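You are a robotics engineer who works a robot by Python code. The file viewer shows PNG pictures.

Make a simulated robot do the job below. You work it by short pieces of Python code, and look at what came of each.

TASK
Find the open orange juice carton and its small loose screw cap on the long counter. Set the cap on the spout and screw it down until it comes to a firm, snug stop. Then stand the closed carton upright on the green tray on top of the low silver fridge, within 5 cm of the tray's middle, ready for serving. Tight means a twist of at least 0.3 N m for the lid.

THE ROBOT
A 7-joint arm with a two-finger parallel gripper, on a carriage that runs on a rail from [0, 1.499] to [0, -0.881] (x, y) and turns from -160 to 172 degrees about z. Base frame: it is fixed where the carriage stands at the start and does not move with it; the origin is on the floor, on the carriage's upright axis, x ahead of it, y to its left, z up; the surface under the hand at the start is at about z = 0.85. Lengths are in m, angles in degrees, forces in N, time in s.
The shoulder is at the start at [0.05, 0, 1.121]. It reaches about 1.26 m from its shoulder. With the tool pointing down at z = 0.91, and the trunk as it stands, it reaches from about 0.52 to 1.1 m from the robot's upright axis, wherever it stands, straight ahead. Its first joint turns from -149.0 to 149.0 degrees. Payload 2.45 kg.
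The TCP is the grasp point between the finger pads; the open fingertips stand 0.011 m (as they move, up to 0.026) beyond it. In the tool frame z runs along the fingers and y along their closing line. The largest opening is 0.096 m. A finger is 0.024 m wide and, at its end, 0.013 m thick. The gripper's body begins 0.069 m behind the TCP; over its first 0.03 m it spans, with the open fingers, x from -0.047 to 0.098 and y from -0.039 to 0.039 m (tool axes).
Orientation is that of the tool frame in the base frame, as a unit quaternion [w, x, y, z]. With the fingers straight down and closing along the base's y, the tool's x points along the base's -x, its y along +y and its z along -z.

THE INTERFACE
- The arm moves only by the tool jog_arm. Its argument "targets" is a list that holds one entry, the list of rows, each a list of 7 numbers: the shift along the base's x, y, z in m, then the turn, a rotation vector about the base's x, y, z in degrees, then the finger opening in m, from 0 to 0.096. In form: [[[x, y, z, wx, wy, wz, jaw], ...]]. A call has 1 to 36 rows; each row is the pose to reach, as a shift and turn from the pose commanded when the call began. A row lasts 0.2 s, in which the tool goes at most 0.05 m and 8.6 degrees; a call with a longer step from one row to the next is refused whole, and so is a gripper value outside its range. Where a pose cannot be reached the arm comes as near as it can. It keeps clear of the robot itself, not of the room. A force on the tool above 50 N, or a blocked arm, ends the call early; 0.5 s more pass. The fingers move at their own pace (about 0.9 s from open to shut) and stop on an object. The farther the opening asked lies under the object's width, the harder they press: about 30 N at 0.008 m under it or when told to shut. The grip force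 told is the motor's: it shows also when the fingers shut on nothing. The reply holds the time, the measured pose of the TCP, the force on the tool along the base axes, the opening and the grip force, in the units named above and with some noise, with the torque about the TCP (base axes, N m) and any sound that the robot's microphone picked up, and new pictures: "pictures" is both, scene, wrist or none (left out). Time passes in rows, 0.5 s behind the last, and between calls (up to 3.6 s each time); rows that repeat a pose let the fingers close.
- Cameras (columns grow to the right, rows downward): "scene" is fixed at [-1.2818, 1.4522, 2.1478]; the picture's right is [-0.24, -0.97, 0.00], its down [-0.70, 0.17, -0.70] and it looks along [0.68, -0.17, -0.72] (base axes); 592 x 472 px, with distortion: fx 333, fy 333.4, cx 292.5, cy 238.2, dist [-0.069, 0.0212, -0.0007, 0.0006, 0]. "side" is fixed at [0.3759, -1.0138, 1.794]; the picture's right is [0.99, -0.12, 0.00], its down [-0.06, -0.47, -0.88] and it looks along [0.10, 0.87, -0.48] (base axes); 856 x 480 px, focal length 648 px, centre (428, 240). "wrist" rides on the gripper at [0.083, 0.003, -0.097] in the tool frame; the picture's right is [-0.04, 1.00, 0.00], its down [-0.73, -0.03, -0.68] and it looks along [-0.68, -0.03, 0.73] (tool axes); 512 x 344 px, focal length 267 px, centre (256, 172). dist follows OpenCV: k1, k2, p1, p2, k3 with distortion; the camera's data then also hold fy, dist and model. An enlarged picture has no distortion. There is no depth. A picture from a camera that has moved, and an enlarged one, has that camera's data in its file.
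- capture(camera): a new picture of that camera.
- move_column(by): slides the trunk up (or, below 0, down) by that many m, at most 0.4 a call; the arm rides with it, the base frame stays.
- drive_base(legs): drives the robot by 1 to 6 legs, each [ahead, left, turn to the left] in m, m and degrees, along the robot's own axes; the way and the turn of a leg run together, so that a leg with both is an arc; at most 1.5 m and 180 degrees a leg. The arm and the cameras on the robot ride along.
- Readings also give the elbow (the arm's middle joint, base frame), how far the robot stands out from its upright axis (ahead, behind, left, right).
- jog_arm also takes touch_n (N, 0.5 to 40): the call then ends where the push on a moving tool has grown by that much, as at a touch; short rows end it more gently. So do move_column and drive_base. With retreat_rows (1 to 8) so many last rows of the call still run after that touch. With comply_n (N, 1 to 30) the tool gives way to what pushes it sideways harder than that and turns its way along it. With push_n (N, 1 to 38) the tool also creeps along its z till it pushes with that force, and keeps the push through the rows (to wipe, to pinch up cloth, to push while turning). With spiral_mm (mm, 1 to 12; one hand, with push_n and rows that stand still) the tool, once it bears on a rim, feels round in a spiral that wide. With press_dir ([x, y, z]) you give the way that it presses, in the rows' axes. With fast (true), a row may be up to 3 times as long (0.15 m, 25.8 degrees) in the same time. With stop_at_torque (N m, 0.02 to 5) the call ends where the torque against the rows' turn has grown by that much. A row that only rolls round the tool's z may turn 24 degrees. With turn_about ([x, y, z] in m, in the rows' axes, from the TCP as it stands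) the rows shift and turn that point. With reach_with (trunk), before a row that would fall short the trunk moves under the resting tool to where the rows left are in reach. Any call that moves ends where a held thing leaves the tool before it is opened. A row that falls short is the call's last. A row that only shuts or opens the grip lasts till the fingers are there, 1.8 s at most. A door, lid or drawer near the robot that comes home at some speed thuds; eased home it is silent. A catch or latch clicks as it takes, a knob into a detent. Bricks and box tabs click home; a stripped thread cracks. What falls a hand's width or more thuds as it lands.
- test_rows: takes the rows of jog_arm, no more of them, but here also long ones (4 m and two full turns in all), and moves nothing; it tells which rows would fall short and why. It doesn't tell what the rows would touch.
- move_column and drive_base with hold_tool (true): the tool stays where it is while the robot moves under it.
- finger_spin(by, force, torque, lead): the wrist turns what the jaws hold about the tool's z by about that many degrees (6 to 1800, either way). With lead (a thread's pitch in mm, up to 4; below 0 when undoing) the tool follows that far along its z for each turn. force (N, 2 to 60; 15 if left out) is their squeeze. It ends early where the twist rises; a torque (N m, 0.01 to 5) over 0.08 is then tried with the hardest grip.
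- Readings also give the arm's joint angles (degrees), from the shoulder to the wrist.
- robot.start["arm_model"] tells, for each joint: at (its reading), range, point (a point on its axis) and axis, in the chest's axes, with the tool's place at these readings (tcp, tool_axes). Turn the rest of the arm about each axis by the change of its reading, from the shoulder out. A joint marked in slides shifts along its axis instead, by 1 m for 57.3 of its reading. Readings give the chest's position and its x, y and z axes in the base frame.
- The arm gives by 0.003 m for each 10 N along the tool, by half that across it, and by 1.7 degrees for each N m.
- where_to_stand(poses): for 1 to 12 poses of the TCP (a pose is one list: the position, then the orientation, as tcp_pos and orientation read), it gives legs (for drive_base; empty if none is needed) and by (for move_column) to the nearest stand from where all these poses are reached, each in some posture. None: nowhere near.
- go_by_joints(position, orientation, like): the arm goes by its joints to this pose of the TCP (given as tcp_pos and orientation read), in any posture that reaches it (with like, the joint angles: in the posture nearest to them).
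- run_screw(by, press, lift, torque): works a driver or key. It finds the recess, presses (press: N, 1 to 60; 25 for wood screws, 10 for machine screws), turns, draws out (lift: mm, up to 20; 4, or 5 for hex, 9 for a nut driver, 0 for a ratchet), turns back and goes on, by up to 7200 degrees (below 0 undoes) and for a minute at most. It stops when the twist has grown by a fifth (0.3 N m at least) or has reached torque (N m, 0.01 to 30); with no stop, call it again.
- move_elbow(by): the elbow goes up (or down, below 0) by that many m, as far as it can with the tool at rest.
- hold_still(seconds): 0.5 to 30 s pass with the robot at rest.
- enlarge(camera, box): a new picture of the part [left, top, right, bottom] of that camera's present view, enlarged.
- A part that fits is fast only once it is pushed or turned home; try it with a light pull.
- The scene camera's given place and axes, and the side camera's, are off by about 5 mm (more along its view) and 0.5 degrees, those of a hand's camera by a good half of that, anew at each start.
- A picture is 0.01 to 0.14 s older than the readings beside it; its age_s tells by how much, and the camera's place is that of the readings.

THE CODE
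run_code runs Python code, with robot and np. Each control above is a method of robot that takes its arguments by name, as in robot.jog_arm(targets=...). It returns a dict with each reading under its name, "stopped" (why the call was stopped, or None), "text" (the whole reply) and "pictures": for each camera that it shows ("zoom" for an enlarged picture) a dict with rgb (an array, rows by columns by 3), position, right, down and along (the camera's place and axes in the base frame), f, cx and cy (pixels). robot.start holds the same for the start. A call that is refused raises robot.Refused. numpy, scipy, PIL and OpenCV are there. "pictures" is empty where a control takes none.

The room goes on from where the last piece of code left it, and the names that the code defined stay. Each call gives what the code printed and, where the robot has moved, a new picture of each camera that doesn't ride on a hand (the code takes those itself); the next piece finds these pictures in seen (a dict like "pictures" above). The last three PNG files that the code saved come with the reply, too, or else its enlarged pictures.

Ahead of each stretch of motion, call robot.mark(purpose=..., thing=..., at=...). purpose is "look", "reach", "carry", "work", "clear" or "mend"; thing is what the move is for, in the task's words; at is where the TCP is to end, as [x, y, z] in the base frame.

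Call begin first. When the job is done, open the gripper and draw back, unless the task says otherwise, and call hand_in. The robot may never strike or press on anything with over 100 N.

Request:
begin()

```text
The code runs in /workdir/runs/start0.
time: 0.0
tcp_pos: [0.8161, -0.4098, 1.2818]
orientation: [0.0, -0.001, 1.0, 0.0]
force: [0.5, 0.5, 0.2]
torque: [0.03, -0.01, 0.0]
finger_gap: 0.0962
finger_force: 0.0
joint angles: [28.1, 113.5, 12.1, 15.9, 0.0, -113.5, -28.1]
elbow: [0.736, -0.3698, 1.4577]
trunk travel left (down, up): [-0.626, 0.084]
robot x, y, heading: [-0.0002, 0.0003, 0.1]
stands out: [0.866, 0.218, 1.709, 1.091]
chest position: [0.0001, 0.0004, 1.1211]
chest axes: [[1.0, 0.0, 0.0], [0.0, 1.0, 0.0], [0.0, 0.0, 1.0]]
at 0 s; pictures: scene, side
```

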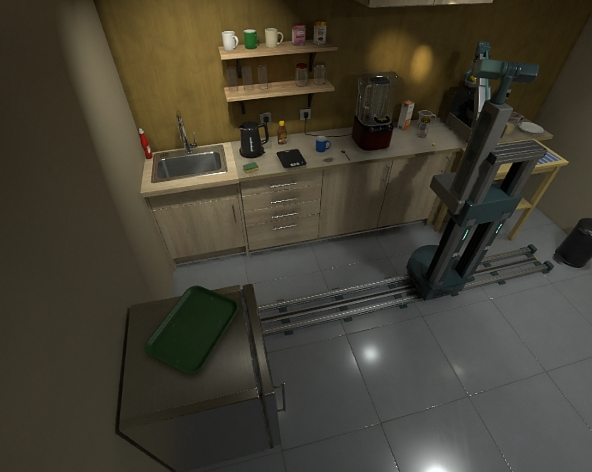

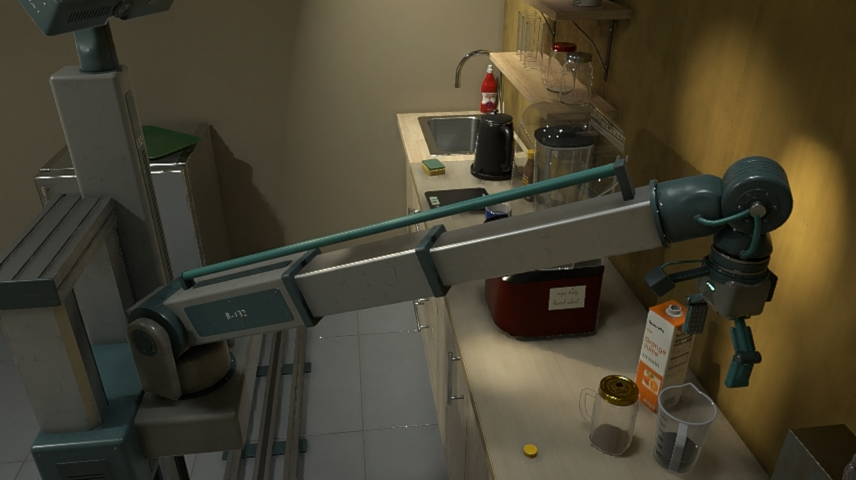

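```python
import json
print(robot.start.keys())
print(robot.start['arm_model'])
print({k:v for k,v in robot.start.items() if k not in('pictures','arm_model','text')})
from PIL import Image
def save(p,name,scale=1):
    im=Image.fromarray(p['rgb'])
    if scale!=1: im=im.resize((int(im.width*scale),int(im.height*scale)),Image.LANCZOS)
    im.save(name)
def meta(p): return {k:v for k,v in p.items() if k!='rgb'}
z1=robot.enlarge(camera='side',box=[500,280,780,480])['pictures']['zoom'];save(z1,'z1.png');print(meta(z1),z1['rgb'].shape)
z2=robot.enlarge(camera='scene',box=[370,80,470,170])['pictures']['zoom'];save(z2,'z2.png');print(meta(z2),z2['rgb'].shape)
w=robot.capture(camera='wrist')['pictures']['wrist'];save(w,'w.png',2);print(meta(w))
```

```text
dict_keys(['stopped', 'text', 'time', 'tcp_pos', 'orientation', 'force', 'torque', 'finger_gap', 'finger_force', 'joint angles', 'elbow', 'trunk travel left (down, up)', 'robot x, y, heading', 'stands out', 'chest position', 'chest axes', 'pictures', 'arm_model'])
{'at': [28.11, 113.52, 12.09, 15.85, 0.0, -113.52, -28.11], 'range': [[-147.0, 147.0], [38.0, 138.0], [0.0, 17.0], [0.0, 17.0], [-164.0, 164.0], [-115.0, 115.0], [-172.0, 172.0]], 'point': [[0.05, 0.0, -0.13], [0.05, 0.0, 0.0], [0.4956, -0.238, 0.2199], [0.7355, -0.3662, 0.3383], [0.7355, -0.3662, 0.3383], [0.8164, -0.4094, 0.3782], [0.8164, -0.4094, 0.3132]], 'axis': [[0.0, 0.0, -1.0], [-0.4711, -0.8821, 0.0], [0.8088, -0.432, 0.3991], [0.8088, -0.432, 0.3991], [0.8088, -0.432, 0.3991], [-0.4711, -0.8821, 0.0], [0.0, 0.0, -1.0]], 'slides': [False, False, True, True, False, False, False], 'tcp': [0.8164, -0.4094, 0.1616], 'tool_axes': [[-1.0, 0.0, 0.0], [0.0, 1.0, 0.0], [0.0, 0.0, -1.0]]}
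{'stopped': None, 'time': 0.0, 'tcp_pos': [0.8161, -0.4098, 1.2818], 'orientation': [0.0, -0.001, 1.0, 0.0], 'force': [0.5, 0.5, 0.2], 'torque': [0.03, -0.01, 0.0], 'finger_gap': 0.0962, 'finger_force': 0.0, 'joint angles': [28.1, 113.5, 12.1, 15.9, 0.0, -113.5, -28.1], 'elbow': [0.736, -0.3698, 1.4577], 'trunk travel left (down, up)': [-0.626, 0.084], 'robot x, y, heading': [-0.0002, 0.0003, 0.1], 'stands out': [0.866, 0.218, 1.709, 1.091], 'chest position': [0.0001, 0.0004, 1.1211], 'chest axes': [[1.0, 0.0, 0.0], [0.0, 1.0, 0.0], [0.0, 0.0, 1.0]]}
{'position': array([ 0.3759, -1.0138,  1.794 ]), 'right': array([ 0.993 , -0.1182,  0.    ]), 'down': array([-0.0564, -0.4741, -0.8786]), 'along': array([ 0.1039,  0.8725, -0.4775]), 'f': 1555.7, 'cx': -80.8, 'cy': -96.0, 'age_s': 0.05} (480, 856, 3)
{'position': array([-1.2818,  1.4522,  2.1478]), 'right': array([-0.2387, -0.9711,  0.    ]), 'down': array([-0.6965,  0.1712, -0.6969]), 'along': array([ 0.6767, -0.1664, -0.7172]), 'f': 1682.9, 'cx': -363.2, 'cy': 822.2, 'age_s': 0.089} (476, 592, 3)
{'position': array([ 0.7332, -0.4057,  1.3804]), 'right': array([4.040e-02, 9.992e-01, 1.000e-04]), 'down': array([ 0.7323, -0.0297,  0.6804]), 'along': array([ 0.6798, -0.0274, -0.7329]), 'f': 267.2, 'cx': 256.0, 'cy': 172.0, 'age_s': 0.039}
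at 0 s; pictures: z1.png, z2.png, w.png
```

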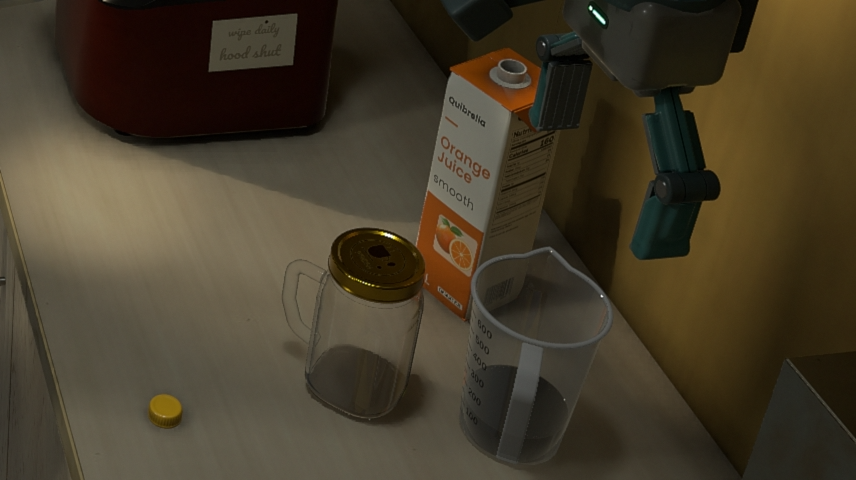

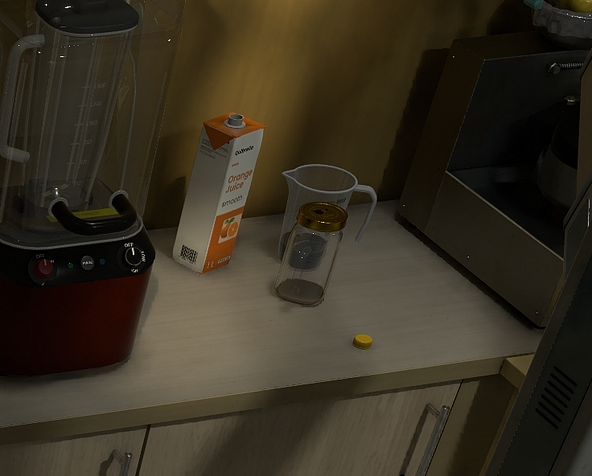

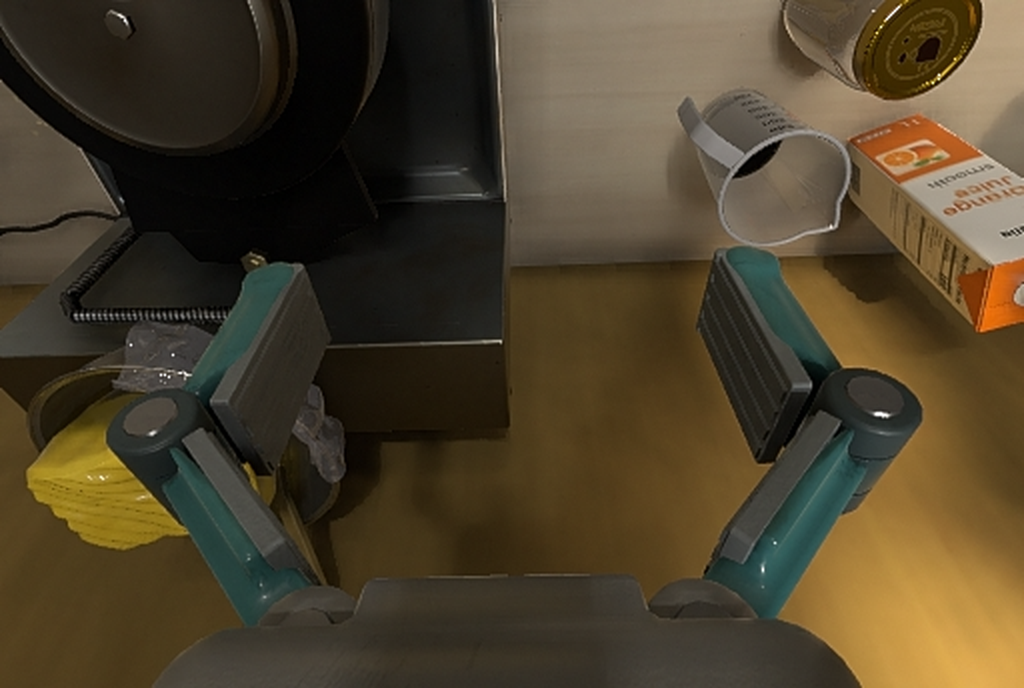

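```python
def ray(p,u,v):
    d=np.array(p['along'])+np.array(p['right'])*(u-p['cx'])/p['f']+np.array(p['down'])*(v-p['cy'])/p.get('fy',p['f'])
    return np.array(p['position']),d/np.linalg.norm(d)
def onz(p,u,v,z):
    o,d=ray(p,u,v);return o+d*(z-o[2])/d[2]
def tri(rs):
    A=np.zeros((3,3));b=np.zeros(3)
    for o,d in rs:
        M=np.eye(3)-np.outer(d,d);A+=M;b+=M@o
    x=np.linalg.solve(A,b)
    return x,[np.linalg.norm(np.cross(x-o,d)) for o,d in rs]
def proj(p,X):
    v=np.array(X)-np.array(p['position']);z=v@np.array(p['along'])
    return np.array([p['cx']+p['f']*(v@np.array(p['right']))/z,p['cy']+p.get('fy',p['f'])*(v@np.array(p['down']))/z]).T
def zoom(cam,box,name):
    p=robot.enlarge(camera=cam,box=box)['pictures']['zoom'];save(p,name);print(name,p['f'],p['cx'],p['cy'],p['rgb'].shape);return p
w0=w
a=zoom('side',[620,290,720,420],'a.png')
b=zoom('scene',[385,93,445,153],'b.png')
c=zoom('side',[500,420,580,480],'c.png')
print(tri([ray(z1,166,405),ray(z2,362,339)]))
print(tri([ray(z1,513,66),ray(z2,236,116)]))
```

```text
a.png 2393.3 -465.5 -184.6 (480, 856, 3)
b.png 2532.5 -652.5 1129.0 (476, 592, 3)
c.png 5185.6 -468.0 -1440.0 (480, 856, 3)
(array([ 0.6742011 , -0.1452089 ,  0.84641668]), [np.float64(0.005381950617574738), np.float64(0.005381950617574615)])
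(array([ 0.97401695, -0.03404118,  1.07094012]), [np.float64(0.006655219393356767), np.float64(0.0066552193933565006)])
at 0 s; pictures: a.png, b.png, c.png
```

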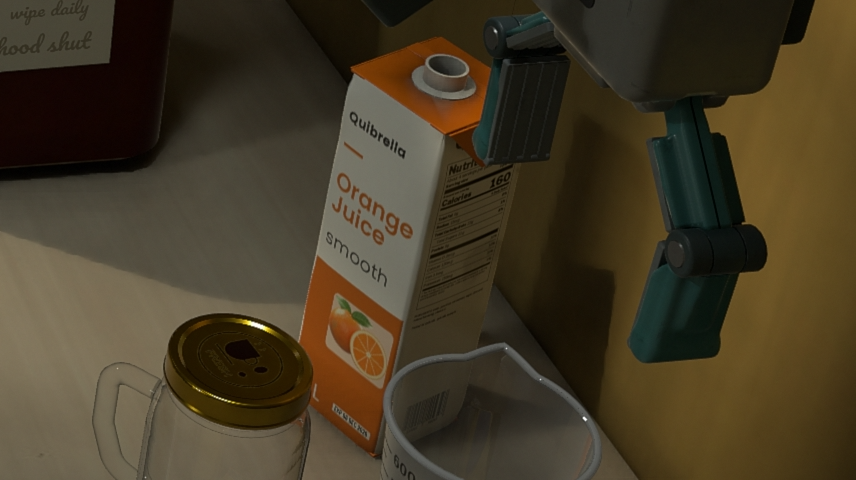

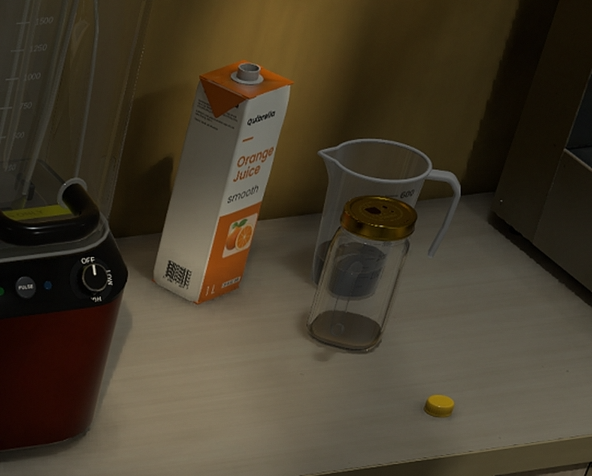

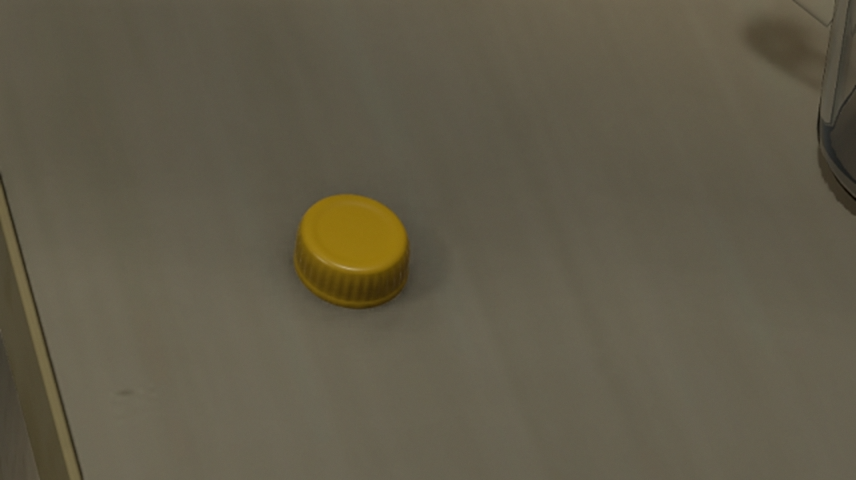

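```python
d=zoom('side',[645,295,700,335],'d.png')
e=zoom('scene',[395,95,425,120],'e.png')
t=zoom('scene',[105,265,295,455],'t.png')
```

```text
d.png 7778.3 -2506.0 -660.0 (480, 856, 3)
e.png 4962.3 -1485.9 2216.7 (476, 592, 3)
t.png 793.5 526.7 -63.9 (476, 592, 3)
at 0 s; pictures: d.png, e.png, t.png
```

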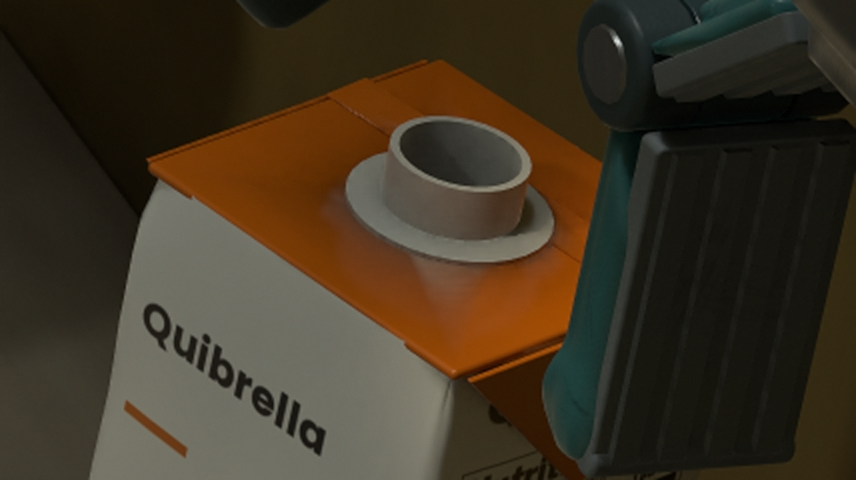

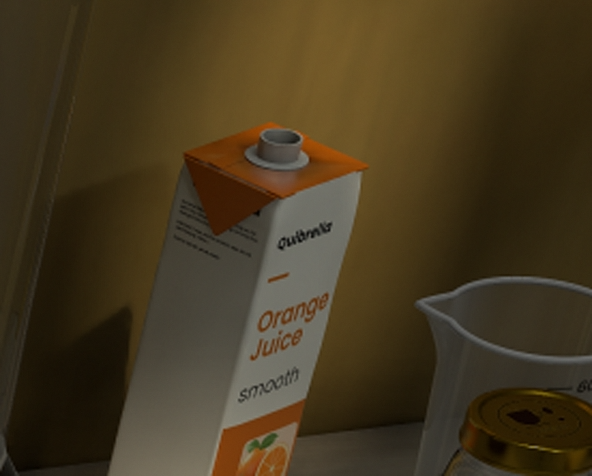

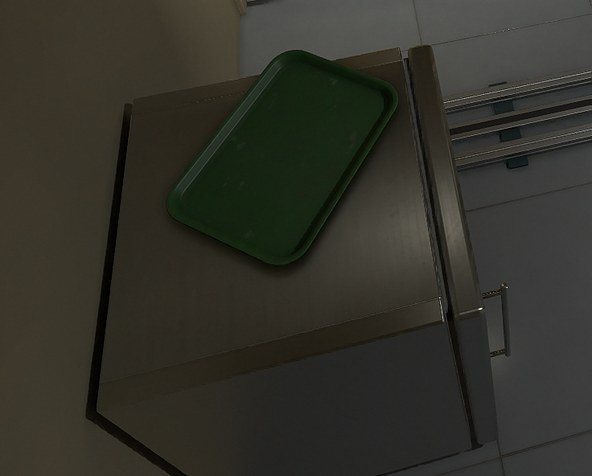

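```python
np.set_printoptions(precision=4,suppress=True)
for n,pd,pe in [('A',(149,165),(281,198)),('B',(452,375),(368,165)),('D',(440,60),(184,155)),('S',(461,152),(281,136)),('F',(450,203),(276,155))]:
    print(n,tri([ray(d,*pd),ray(e,*pe)]), onz(d,*pd,1.065),onz(e,*pe,1.065))
# bottom corners
print('Bb',tri([ray(a,376,457),ray(b,239,289),ray(w0,849/2,141/2)]), onz(a,376,457,.85),onz(b,239,289,.85),onz(w0,849/2,141/2,.85))
print('Ab',tri([ray(b,199,304),ray(w0,919/2,114/2)]), onz(b,199,304,.85),onz(w0,919/2,114/2,.85))
print('Db',onz(b,153,280,.85))
print('Bt',tri([ray(d,452,375),ray(w0,992/2,266/2)]))
print('cap',onz(c,354,232,.862),onz(b,440,401,.862))
print('jarlid',tri([ray(a,238,360),ray(b,380,211),ray(w0,921/2,42/2)]),tri([ray(a,238,360),ray(w0,921/2,42/2)]))
t2=zoom('side',[20,100,240,220],'t2.png')
t3=zoom('scene',[135,275,250,385],'t3.png')
w1=zoom('wrist',[380,0,512,180],'w1.png')
```

```text
A (array([ 0.9312, -0.0149,  1.0582]), [np.float64(0.006821740475782538), np.float64(0.006821740475782841)]) [ 0.934 -0.015  1.065] [ 0.9029 -0.0004  1.065 ]
B (array([ 0.9546, -0.0763,  1.0586]), [np.float64(0.006473169751701437), np.float64(0.006473169751701283)]) [ 0.9573 -0.0762  1.065 ] [ 0.9276 -0.0619  1.065 ]
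D (array([0.9919, 0.0081, 1.0581]), [np.float64(0.007556607859638907), np.float64(0.007556607859638642)]) [0.9953 0.0087 1.065 ] [0.9609 0.0234 1.065 ]
S (array([ 0.9737, -0.034 ,  1.0704]), [np.float64(0.006819570450264038), np.float64(0.00681957045026414)]) [ 0.9865 -0.0175  1.065 ] [ 0.9698 -0.0356  1.065 ]
F (array([ 0.9738, -0.034 ,  1.0604]), [np.float64(0.006731037663018086), np.float64(0.006731037663018113)]) [ 0.9782 -0.0312  1.065 ] [ 0.9497 -0.0222  1.065 ]
Bb (array([ 0.9594, -0.0749,  0.8375]), [np.float64(0.0043408368576153215), np.float64(0.011941148093017537), np.float64(0.007803834139756195)]) [ 0.9557 -0.082   0.85  ] [ 0.9176 -0.0565  0.85  ] [ 0.9617 -0.0772  0.85  ]
Ab (array([ 0.9353, -0.0175,  0.8364]), [np.float64(0.008622876143598076), np.float64(0.008622876143597783)]) [ 0.8981 -0.0005  0.85  ] [ 0.9377 -0.0197  0.85  ]
Db [0.9572 0.0226 0.85  ]
Bt (array([ 0.9633, -0.0712,  1.0616]), [np.float64(0.002796448571484599), np.float64(0.002796448571484703)])
cap [ 0.6737 -0.1552  0.862 ] [ 0.6435 -0.1263  0.862 ]
jarlid (array([ 0.838 , -0.1321,  0.9712]), [np.float64(0.0036009718440656794), np.float64(0.007392588576759883), np.float64(0.0041071283267158296)]) (array([ 0.8407, -0.13  ,  0.973 ]), [np.float64(0.0010033325557946477), np.float64(0.0010033325557946857)])
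t2.png 2522.1 1587.5 551.3 (480, 856, 3)
t3.png 1391.0 723.4 -154.1 (476, 592, 3)
w1.png 510.6 22.8 328.7 (344, 512, 3)
at 0 s; pictures: t2.png, t3.png, w1.png
```

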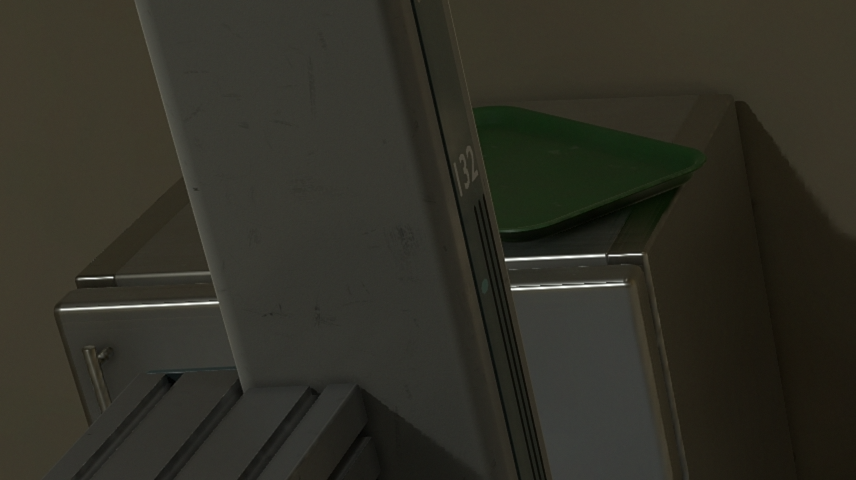

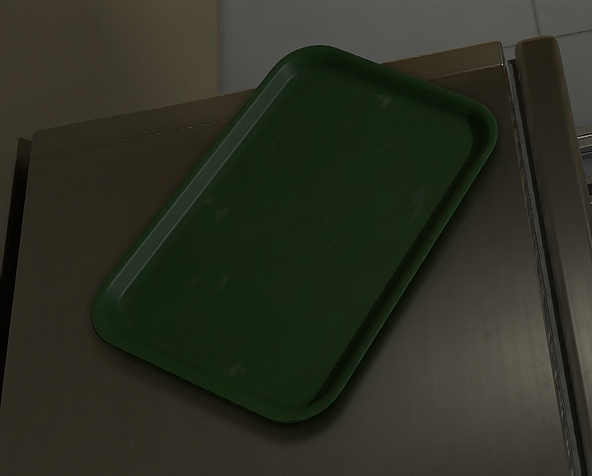

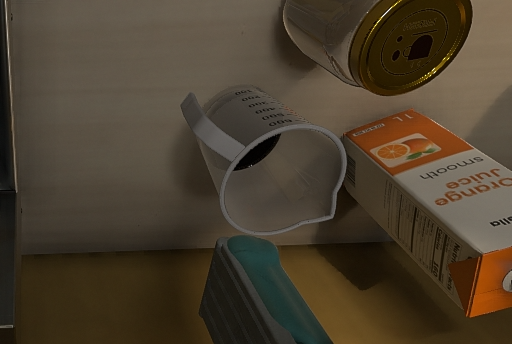

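```python
for n,p2,p1 in [('f+',(645,255),(400,49)),('f-',(78,278),(441,320)),('b+',(733,95),(133,98)),('tray far',(704,155),(290,51))]:
    print(n,tri([ray(t2,*p2),ray(t,*p1)]))
for z in (.85,.87,.89):
    cs=np.array([onz(t3,*p,z) for p in [(296,35),(511,114),(310,436),(77,328)]]);print(z,cs,cs.mean(0))
sc=robot.start['pictures']['scene'];sd=robot.start['pictures']['side']
print(meta(sc))
print('wall',onz(w0,260,133,.85),onz(w0,430,127,.85))
print('jug rim',tri([ray(a,503,346),ray(w1,332,218)]))
print('blender',[onz(z1,*p,.85) for p in [(322,135),(120,140),(70,110)]])
```

```text
f+ (array([-0.2913,  1.4735,  0.836 ]), [np.float64(0.0009025699334479822), np.float64(0.0009025699334477536)])
f- (array([-0.8321,  1.4764,  0.839 ]), [np.float64(0.004354835090441117), np.float64(0.004354835090441047)])
b+ (array([-0.2901,  1.9843,  0.8391]), [np.float64(0.0022961538064953982), np.float64(0.002296153806495511)])
tray far (array([-0.2669,  1.6847,  0.8664]), [np.float64(0.001205692239727275), np.float64(0.001205692239727239)])
0.85 [[-0.2343  1.7004  0.85  ]
 [-0.3995  1.4749  0.85  ]
 [-0.7024  1.7019  0.85  ]
 [-0.5424  1.9181  0.85  ]] [-0.4696  1.6988  0.85  ]
0.87 [[-0.2504  1.6965  0.87  ]
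 [-0.4131  1.4745  0.87  ]
 [-0.7113  1.698   0.87  ]
 [-0.5538  1.911   0.87  ]] [-0.4822  1.695   0.87  ]
0.89 [[-0.2666  1.6927  0.89  ]
 [-0.4267  1.4742  0.89  ]
 [-0.7203  1.6942  0.89  ]
 [-0.5652  1.9038  0.89  ]] [-0.4947  1.6912  0.89  ]
{'position': array([-1.2818,  1.4522,  2.1478]), 'right': array([-0.2387, -0.9711,  0.    ]), 'down': array([-0.6965,  0.1712, -0.6969]), 'along': array([ 0.6767, -0.1664, -0.7172]), 'f': 333.0, 'cx': 292.5, 'cy': 238.2, 'fy': 333.4, 'dist': array([-0.069 ,  0.0212, -0.0007,  0.0006,  0.    ]), 'model': 'radial', 'age_s': 0.089}
wall [ 1.0987 -0.4109  0.85  ] [ 1.098  -0.0125  0.85  ]
jug rim (array([ 0.9805, -0.1368,  0.9752]), [np.float64(0.0033271409225304103), np.float64(0.0033271409225304922)])
blender [array([0.9234, 0.1841, 0.85  ]), array([0.7214, 0.2   , 0.85  ]), array([0.6822, 0.2552, 0.85  ])]
at 0 s; pictures: none, as the robot has not moved
```

```python
fl=zoom('wrist',[95,120,185,245],'fl.png');save(fl,'fl.png',2.5)
fr=zoom('wrist',[335,115,425,240],'fr.png');save(fr,'fr.png',2.5)
def bright(p,name,scale=2.5,g=0.6):
    im=Image.fromarray((255*(p['rgb']/255.)**g).astype(np.uint8));im=im.resize((int(im.width*scale),int(im.height*scale)),Image.BICUBIC);im.save(name)
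bright(fl,'fl.png');bright(fr,'fr.png')
bl=zoom('scene',[335,60,455,165],'bl.png');bright(bl,'bl.png',2)
r0=robot.capture(camera='wrist');print(r0['text'])
```

```text
fl.png 735.3 575.2 143.1 (344, 512, 3)
fr.png 735.3 -85.2 156.9 (344, 512, 3)
bl.png 1441.2 -158.8 793.8 (476, 592, 3)
taken
at 0 s; pictures: fl.png, fr.png, bl.png
```

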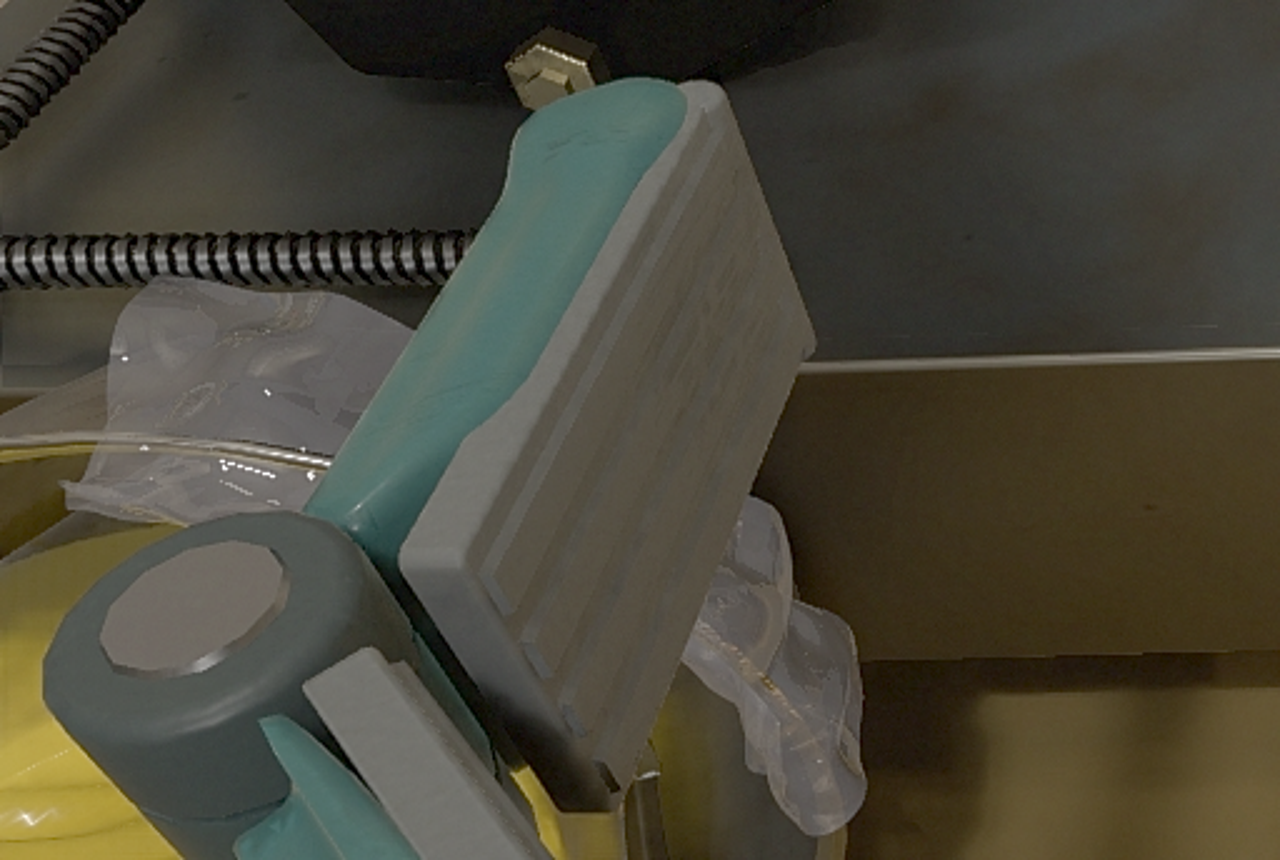

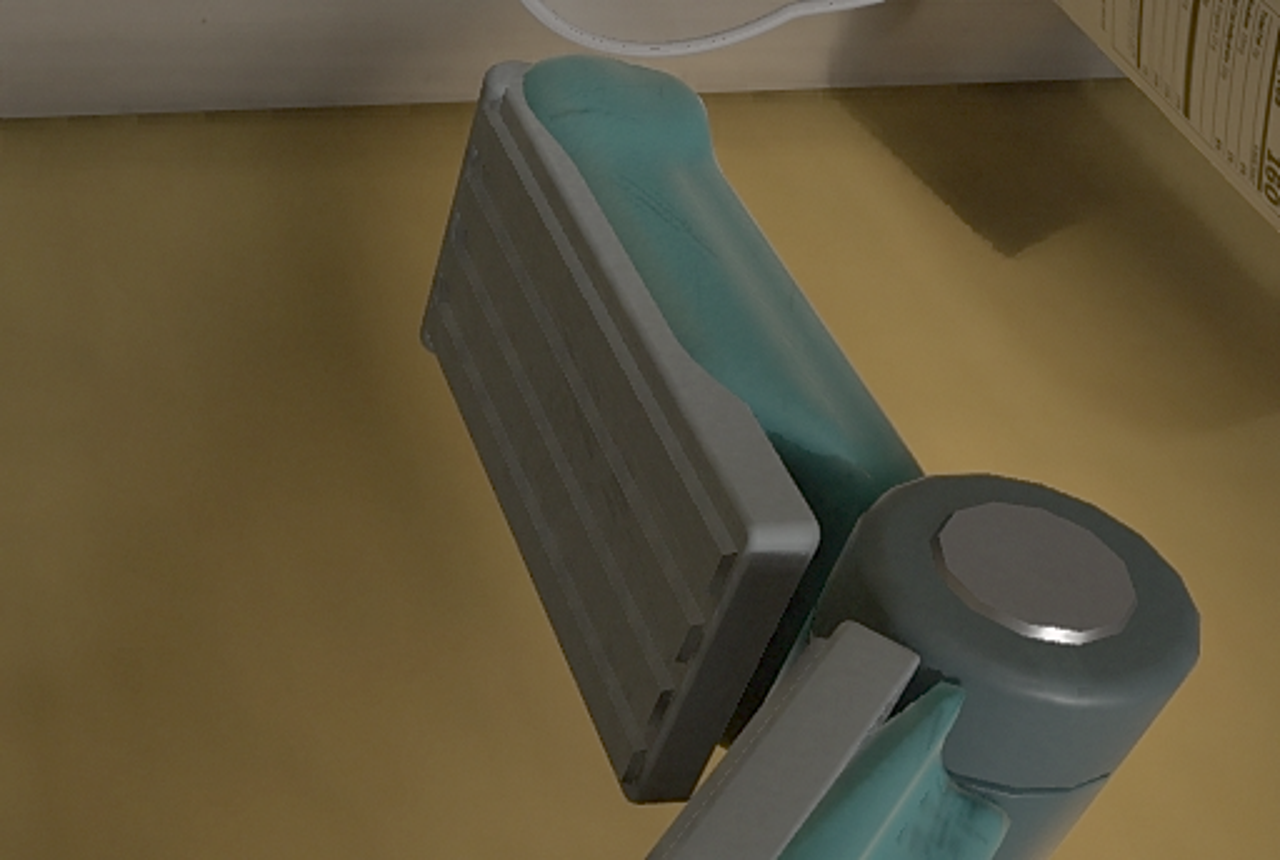

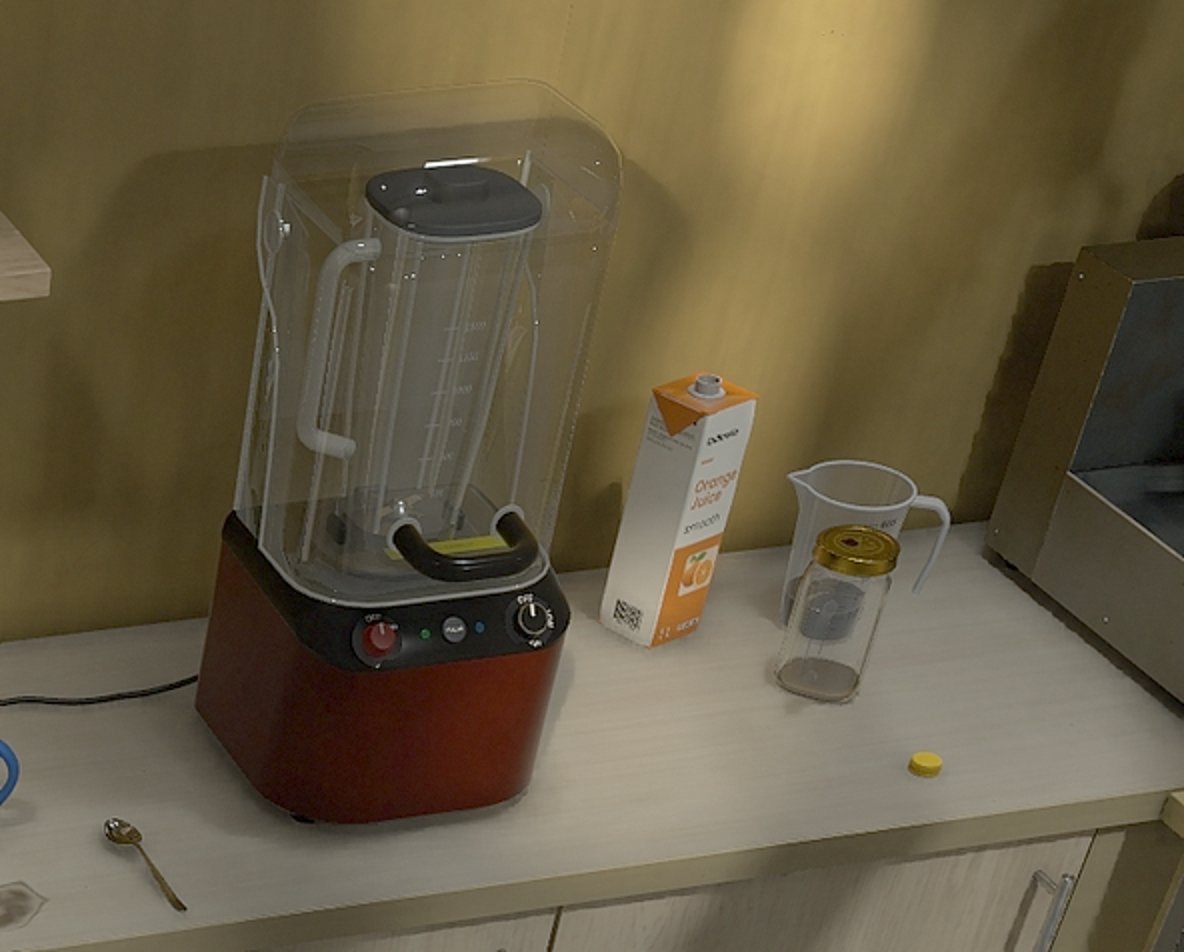

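```python
from scipy.spatial.transform import Rotation as Rot
from scipy.optimize import least_squares
def Rq(q): return Rot.from_quat([q[1],q[2],q[3],q[0]])
def qof(R):
    x=R.as_quat();return [float(x[3]),float(x[0]),float(x[1]),float(x[2])]
R0=Rq(robot.start['orientation']);P0=np.array(robot.start['tcp_pos'])
def totool(p,P,R):
    q=dict(p);M=R.as_matrix().T
    q['position']=M@(p['position']-P)
    for k in('right','down','along'):q[k]=M@p[k]
    return q
flt=totool(fl,P0,R0);frt=totool(fr,P0,R0);print(meta(flt))
L=[(722,84),(820,352),(466,566),(617,815)];Rr=[(487,66),(418,340),(750,546),(630,806)]
for p,pts,y in((flt,L,-.0485),(frt,Rr,.0485)):
    for u,v in pts:
        o,dd=ray(p,u/2.5,v/2.5);print(o+dd*(y-o[1])/dd[1])
def adj(p,x):
    q=dict(p);M=Rot.from_rotvec(x[3:6]).as_matrix()
    q['position']=p['position']+x[:3]
    for k in('right','down','along'):q[k]=M@p[k]
    return q
def respad(x):
    hw,z1_,z2_=x[6:9];r=[]
    for p,pts,y in((flt,L,-.0485),(frt,Rr,.0485)):
        for (u,v),X in zip(pts,[(hw,y,z1_),(-hw,y,z1_),(hw,y,z2_),(-hw,y,z2_)]):
            r+=list((proj(adj(p,x),X)-np.array([u,v])/2.5)/1.5)
    return r+list(x[:3]/.003)+list(x[3:6]/np.radians(.3))
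s=least_squares(respad,[0]*6+[.011,.011,-.027]);print(s.x,np.degrees(s.x[3:6]),s.fun)
print('cap dia',116/c['f']*((np.array([.674,-.155,.856])-c['position'])@c['along']),'spout dia',143/d['f']*((np.array([.98,-.03,1.07])-d['position'])@d['along']))
```

```text
{'position': array([ 0.0829,  0.0043, -0.0986]), 'right': array([-0.0424,  0.9991, -0.0001]), 'down': array([-0.7322, -0.0312, -0.6804]), 'along': array([-0.6797, -0.0288,  0.7329]), 'f': 735.3, 'cx': 575.2, 'cy': 143.1, 'age_s': 0.039}
[ 0.0121 -0.0485  0.0079]
[-0.0131 -0.0485  0.0078]
[ 0.0132 -0.0485 -0.0369]
[-0.0092 -0.0485 -0.037 ]
[0.0128 0.0485 0.0071]
[-0.0117  0.0485  0.007 ]
[ 0.0143  0.0485 -0.0378]
[-0.0076  0.0485 -0.0379]
[-0.0028 -0.0004 -0.     -0.0017  0.0145  0.0005  0.0116  0.0076 -0.0359] [-0.0952  0.8292  0.0296] [-1.2613  0.8827 -2.9063 -3.1604  1.2091 -0.5254  1.9832  2.3598  1.7698
  0.7193  2.6457 -2.0304 -1.4116 -1.3967 -1.9696  2.5512 -0.9306 -0.1465
 -0.     -0.3174  2.764   0.0988]
cap dia 0.027473732729095954 spout dia 0.02329022190838615
at 0 s; pictures: none, as the robot has not moved
```

```python
Rdown=Rq([0,0,1,0])
def Ryaw(y): return Rot.from_euler('z',y,degrees=True)*Rdown
def yawof(r):
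    return (Rq(r['orientation'])*Rdown.inv()).as_euler('zyx',degrees=True)
def bez(P,s):
    P=[np.array(p,float) for p in P]
    while len(P)>1:P=[P[i]*(1-s)+P[i+1]*s for i in range(len(P)-1)]
    return P[0]
def ease(u): return u*u*(3-2*u)
def path(ctrl,dyaw,j0,j1,n):
    rows=[]
    for i in range(1,n+1):
        s=ease(i/n);p=bez([[0,0,0]]+list(ctrl),s)
        rows.append([float(x) for x in (*p,0,0,dyaw*s,j0+(j1-j0)*s)])
    A=np.array([[0]*6]+[r[:6] for r in rows]);D=np.diff(A,axis=0)
    print('max step',np.linalg.norm(D[:,:3],axis=1).max(),np.abs(D[:,5]).max())
    return rows
def show(r): print(r['text']);print('yaw/tilt',yawof(r))
goal=np.array([.676,-.153,.925]);dl=goal-P0
rows=path([[dl[0]*.6,dl[1]*.7,-.03],[dl[0],dl[1],dl[2]+.16],dl],100,.096,.052,20)
tr=robot.test_rows(targets=[rows]);print(tr['text'])
```

```text
max step 0.03662683694565188 7.4750000000000085
every row is in reach
at 0 s; pictures: scene, side
```

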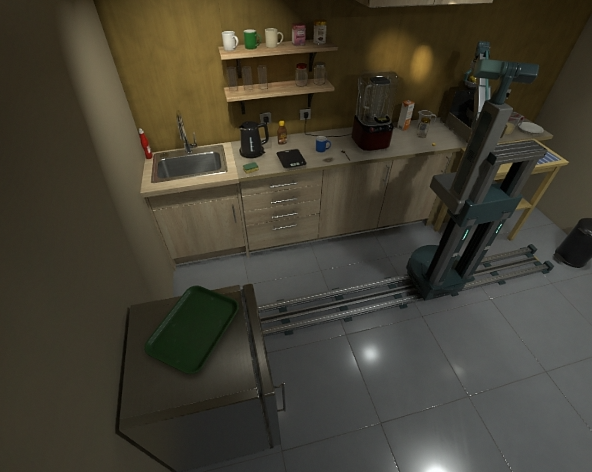

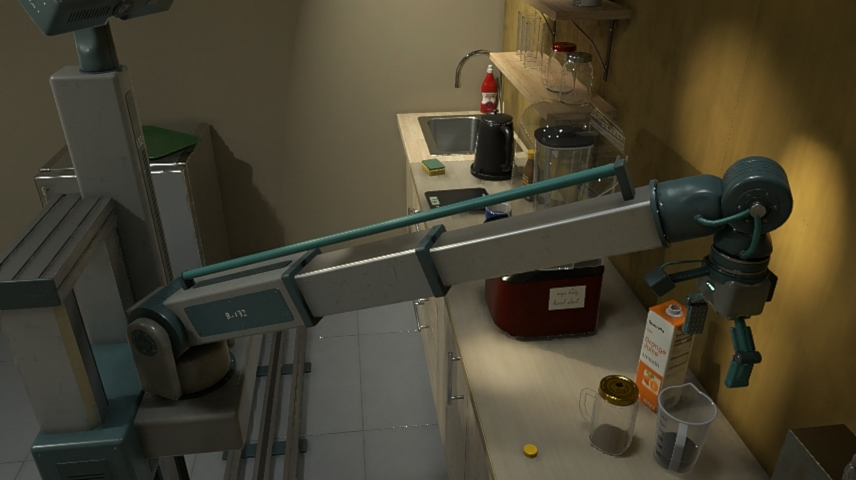

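```python
robot.mark(purpose='reach',thing='small loose screw cap',at=[.676,-.153,.878])
r1=robot.jog_arm(targets=[rows],pictures='wrist');show(r1)
wA=r1['pictures']['wrist'];print(meta(wA));print(meta(totool(wA,np.array(r1['tcp_pos']),Rq(r1['orientation']))))
bright(wA,'w.png',2,.8)
u,v=proj(wA,[.676,-.153,.858]);print(u,v)
cA=zoom('wrist',[int(u-50),int(v-34),int(u+50),int(v+34)],'cA.png');bright(cA,'cA.png',2,.8)
sA=zoom('side',[450,330,650,480],'sA.png');bright(sA,'sA.png',1.5,.7)
```

```text
time: 4.5
tcp_pos: [0.6759, -0.1525, 0.9258]
orientation: [-0.001, 0.765, -0.644, -0.003]
force: [-0.1, -0.6, -0.3]
torque: [0.01, 0.02, 0.04]
finger_gap: 0.0536
finger_force: 0.1
joint angles: [13.7, 92.0, 3.7, 7.0, 0.3, -92.1, -113.5]
elbow: [0.5783, -0.1293, 1.1373]
joints allow a turn about the tool's z of: [280.0, -50.0]
trunk travel left (down, up): [-0.626, 0.084]
robot x, y, heading: [-0.0002, 0.0003, 0.1]
stands out: [0.725, 0.219, 1.709, 1.091]
chest position: [0.0001, 0.0004, 1.1211]
chest axes: [[1.0, 0.0, 0.0], [0.0, 1.0, 0.0], [0.0, 0.0, 1.0]]
yaw/tilt [99.8161  0.1892  0.3091]
{'position': array([ 0.6886, -0.2337,  1.0241]), 'right': array([-0.9914, -0.1308,  0.0024]), 'down': array([-0.094 ,  0.725 ,  0.6824]), 'along': array([-0.091 ,  0.6763, -0.731 ]), 'f': 267.2, 'cx': 256.0, 'cy': 172.0, 'age_s': 0.026}
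{'position': array([ 0.0816,  0.0016, -0.0988]), 'right': array([-0.0402,  0.9992,  0.0002]), 'down': array([-0.7344, -0.0294, -0.6782]), 'along': array([-0.6776, -0.0273,  0.7349]), 'f': 267.2, 'cx': 256.0, 'cy': 172.0, 'age_s': 0.026}
258.31905134780567 91.0679980271318
cA.png 1351.6 245.9 581.8 (344, 512, 3)
sA.png 2074.2 37.6 -288.0 (480, 856, 3)
at 4 s; pictures: scene, side, w.png, cA.png, sA.png
```

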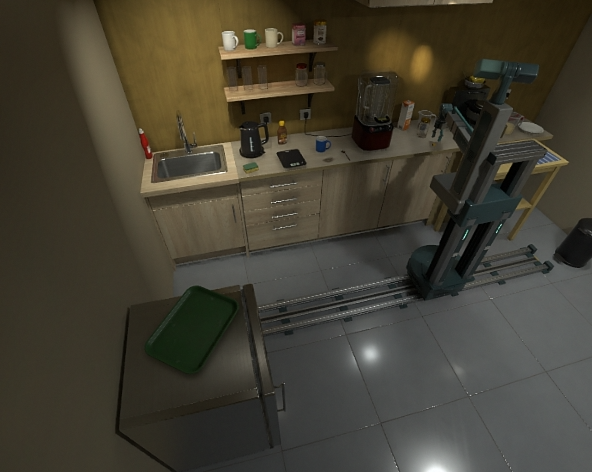

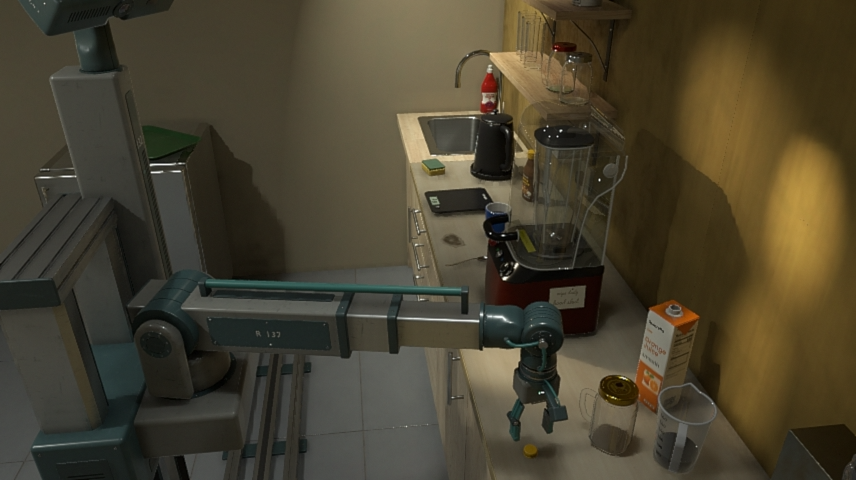

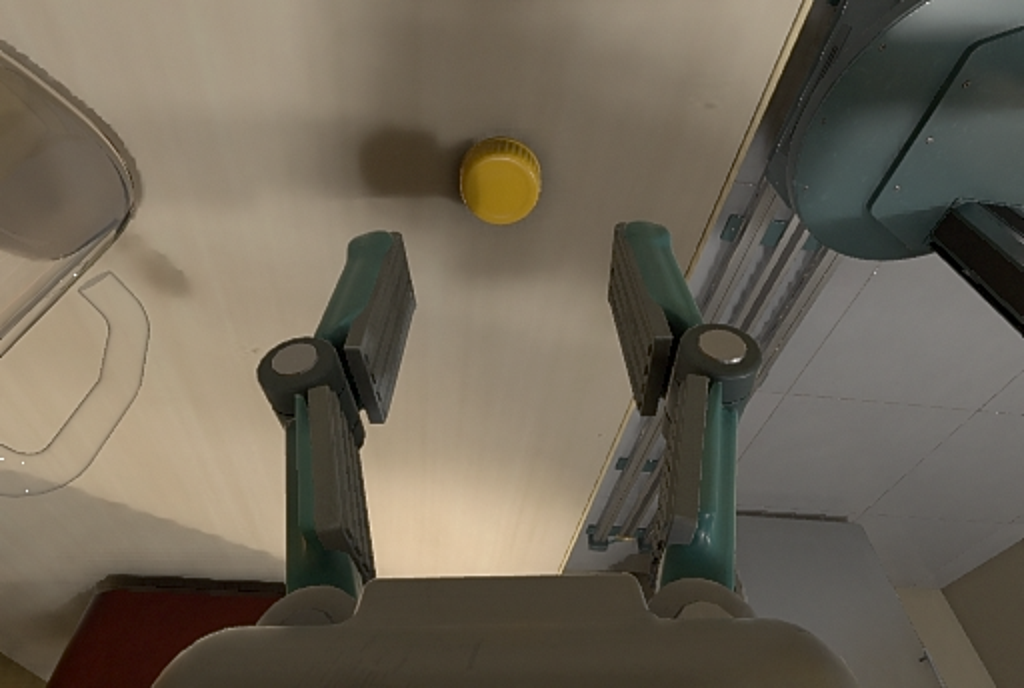

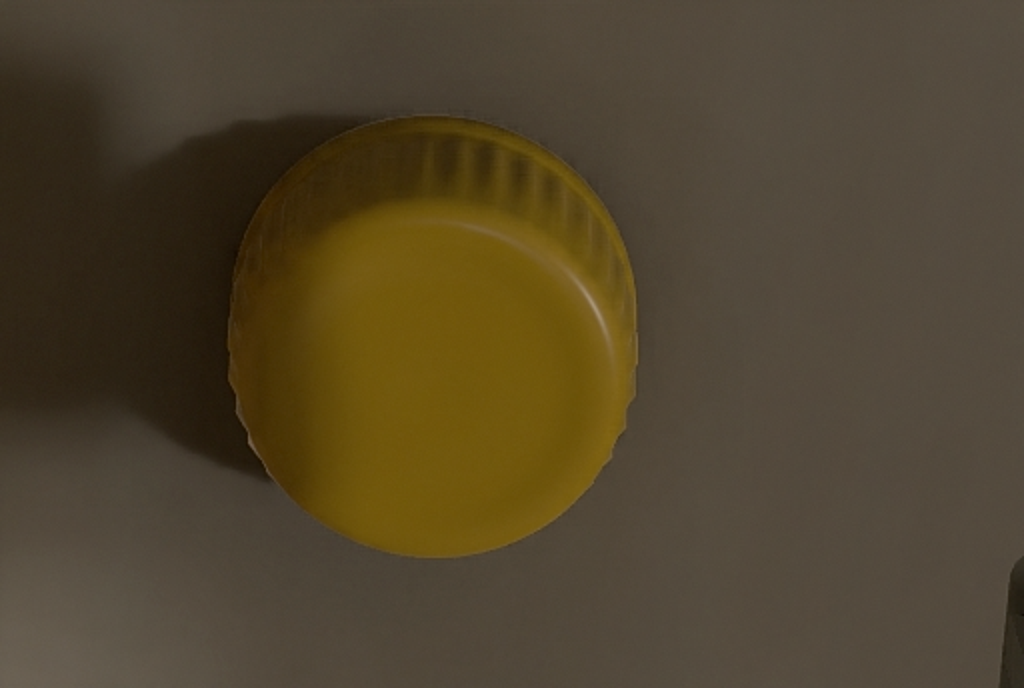

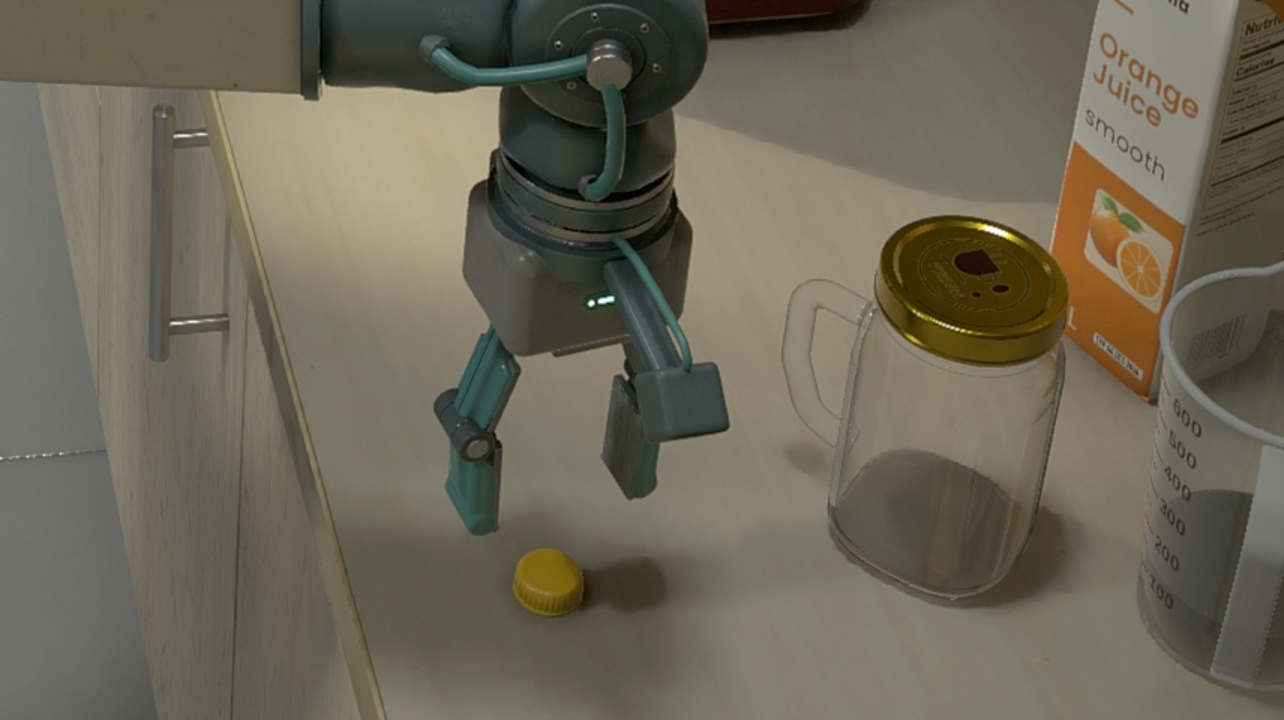

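```python
import cv2
def yellow_contour(p,seed=None):
    hsv=cv2.cvtColor(cv2.GaussianBlur(p['rgb'],(3,3),0),cv2.COLOR_RGB2HSV)
    m=((hsv[...,1]>160)&(hsv[...,0]>17)&(hsv[...,0]<32)&(hsv[...,2]>15)).astype(np.uint8)
    m=cv2.morphologyEx(m,cv2.MORPH_OPEN,np.ones((3,3),np.uint8))
    cs,_=cv2.findContours(m,cv2.RETR_EXTERNAL,cv2.CHAIN_APPROX_NONE)
    cc=max(cs,key=cv2.contourArea);return cc[:,0,:].astype(float)+.5
th=np.linspace(0,2*np.pi,180,endpoint=False)
def cyl(x,y,z0,r,h,ch=.0012):
    return np.vstack([np.c_[x+rr*np.cos(th),y+rr*np.sin(th),np.full_like(th,zz)] for rr,zz in((r,z0),(r,z0+h-ch),(r-ch*.3,z0+h-ch*.3),(r-ch,z0+h))])
dirs=np.c_[np.cos(th[::5]),np.sin(th[::5])]
def supp(P): return (P@dirs.T).max(0)
for nm,p in(('wrist',cA),('side',c)):
    sp=supp(yellow_contour(p))+.5
    for z0 in(.845,.85,.855):
        s=least_squares(lambda x:supp(proj(p,cyl(x[0],x[1],z0,x[2],x[3])))-sp,[.68,-.15,.0137,.013],x_scale=.001)
        print(nm,z0,s.x,np.std(s.fun))
mount=np.array([.083,.003,-.097])
def tcp_from_cam(p,R): return p['position']-R.apply(mount)
print(tcp_from_cam(wA,Rq(r1['orientation'])),tcp_from_cam(cA,Ryaw(100)),tcp_from_cam(w0,R0))
print(meta(cA))
s2=zoom('side',[495,395,580,465],'s2.png');bright(s2,'s2.png',1.5,.6)
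e2=zoom('scene',[418,122,458,152],'e2.png');bright(e2,'e2.png',2,.6)
f2=zoom('wrist',[160,95,350,222],'f2.png');bright(f2,'f2.png',3,.6)
```

```text
wrist 0.845 [ 0.6807 -0.1491  0.0133  0.0127] 1.9755794435170186
wrist 0.85 [ 0.6809 -0.1514  0.0129  0.0123] 1.975200346662782
wrist 0.855 [ 0.6812 -0.1538  0.0126  0.012 ] 1.9748104194594462
side 0.845 [ 0.6756 -0.15    0.0132  0.0106] 0.5273142366489354
side 0.85 [ 0.674  -0.1545  0.0131  0.0106] 0.5265511764189369
side 0.855 [ 0.6724 -0.1591  0.013   0.0105] 0.5257809589652334
[ 0.6771 -0.1509  0.9276] [ 0.6771 -0.1514  0.9271] [ 0.8162 -0.4085  1.2834]
{'position': array([ 0.6886, -0.2337,  1.0241]), 'right': array([-0.9914, -0.1308,  0.0024]), 'down': array([-0.094 ,  0.725 ,  0.6824]), 'along': array([-0.091 ,  0.6763, -0.731 ]), 'f': 1351.6, 'cx': 245.9, 'cy': 581.8, 'age_s': 0.026}
s2.png 4444.8 -322.9 -1062.9 (480, 856, 3)
e2.png 4687.2 -1789.5 1686.4 (476, 592, 3)
f2.png 720.0 258.7 208.4 (344, 512, 3)
at 4 s; pictures: s2.png, e2.png, f2.png
```

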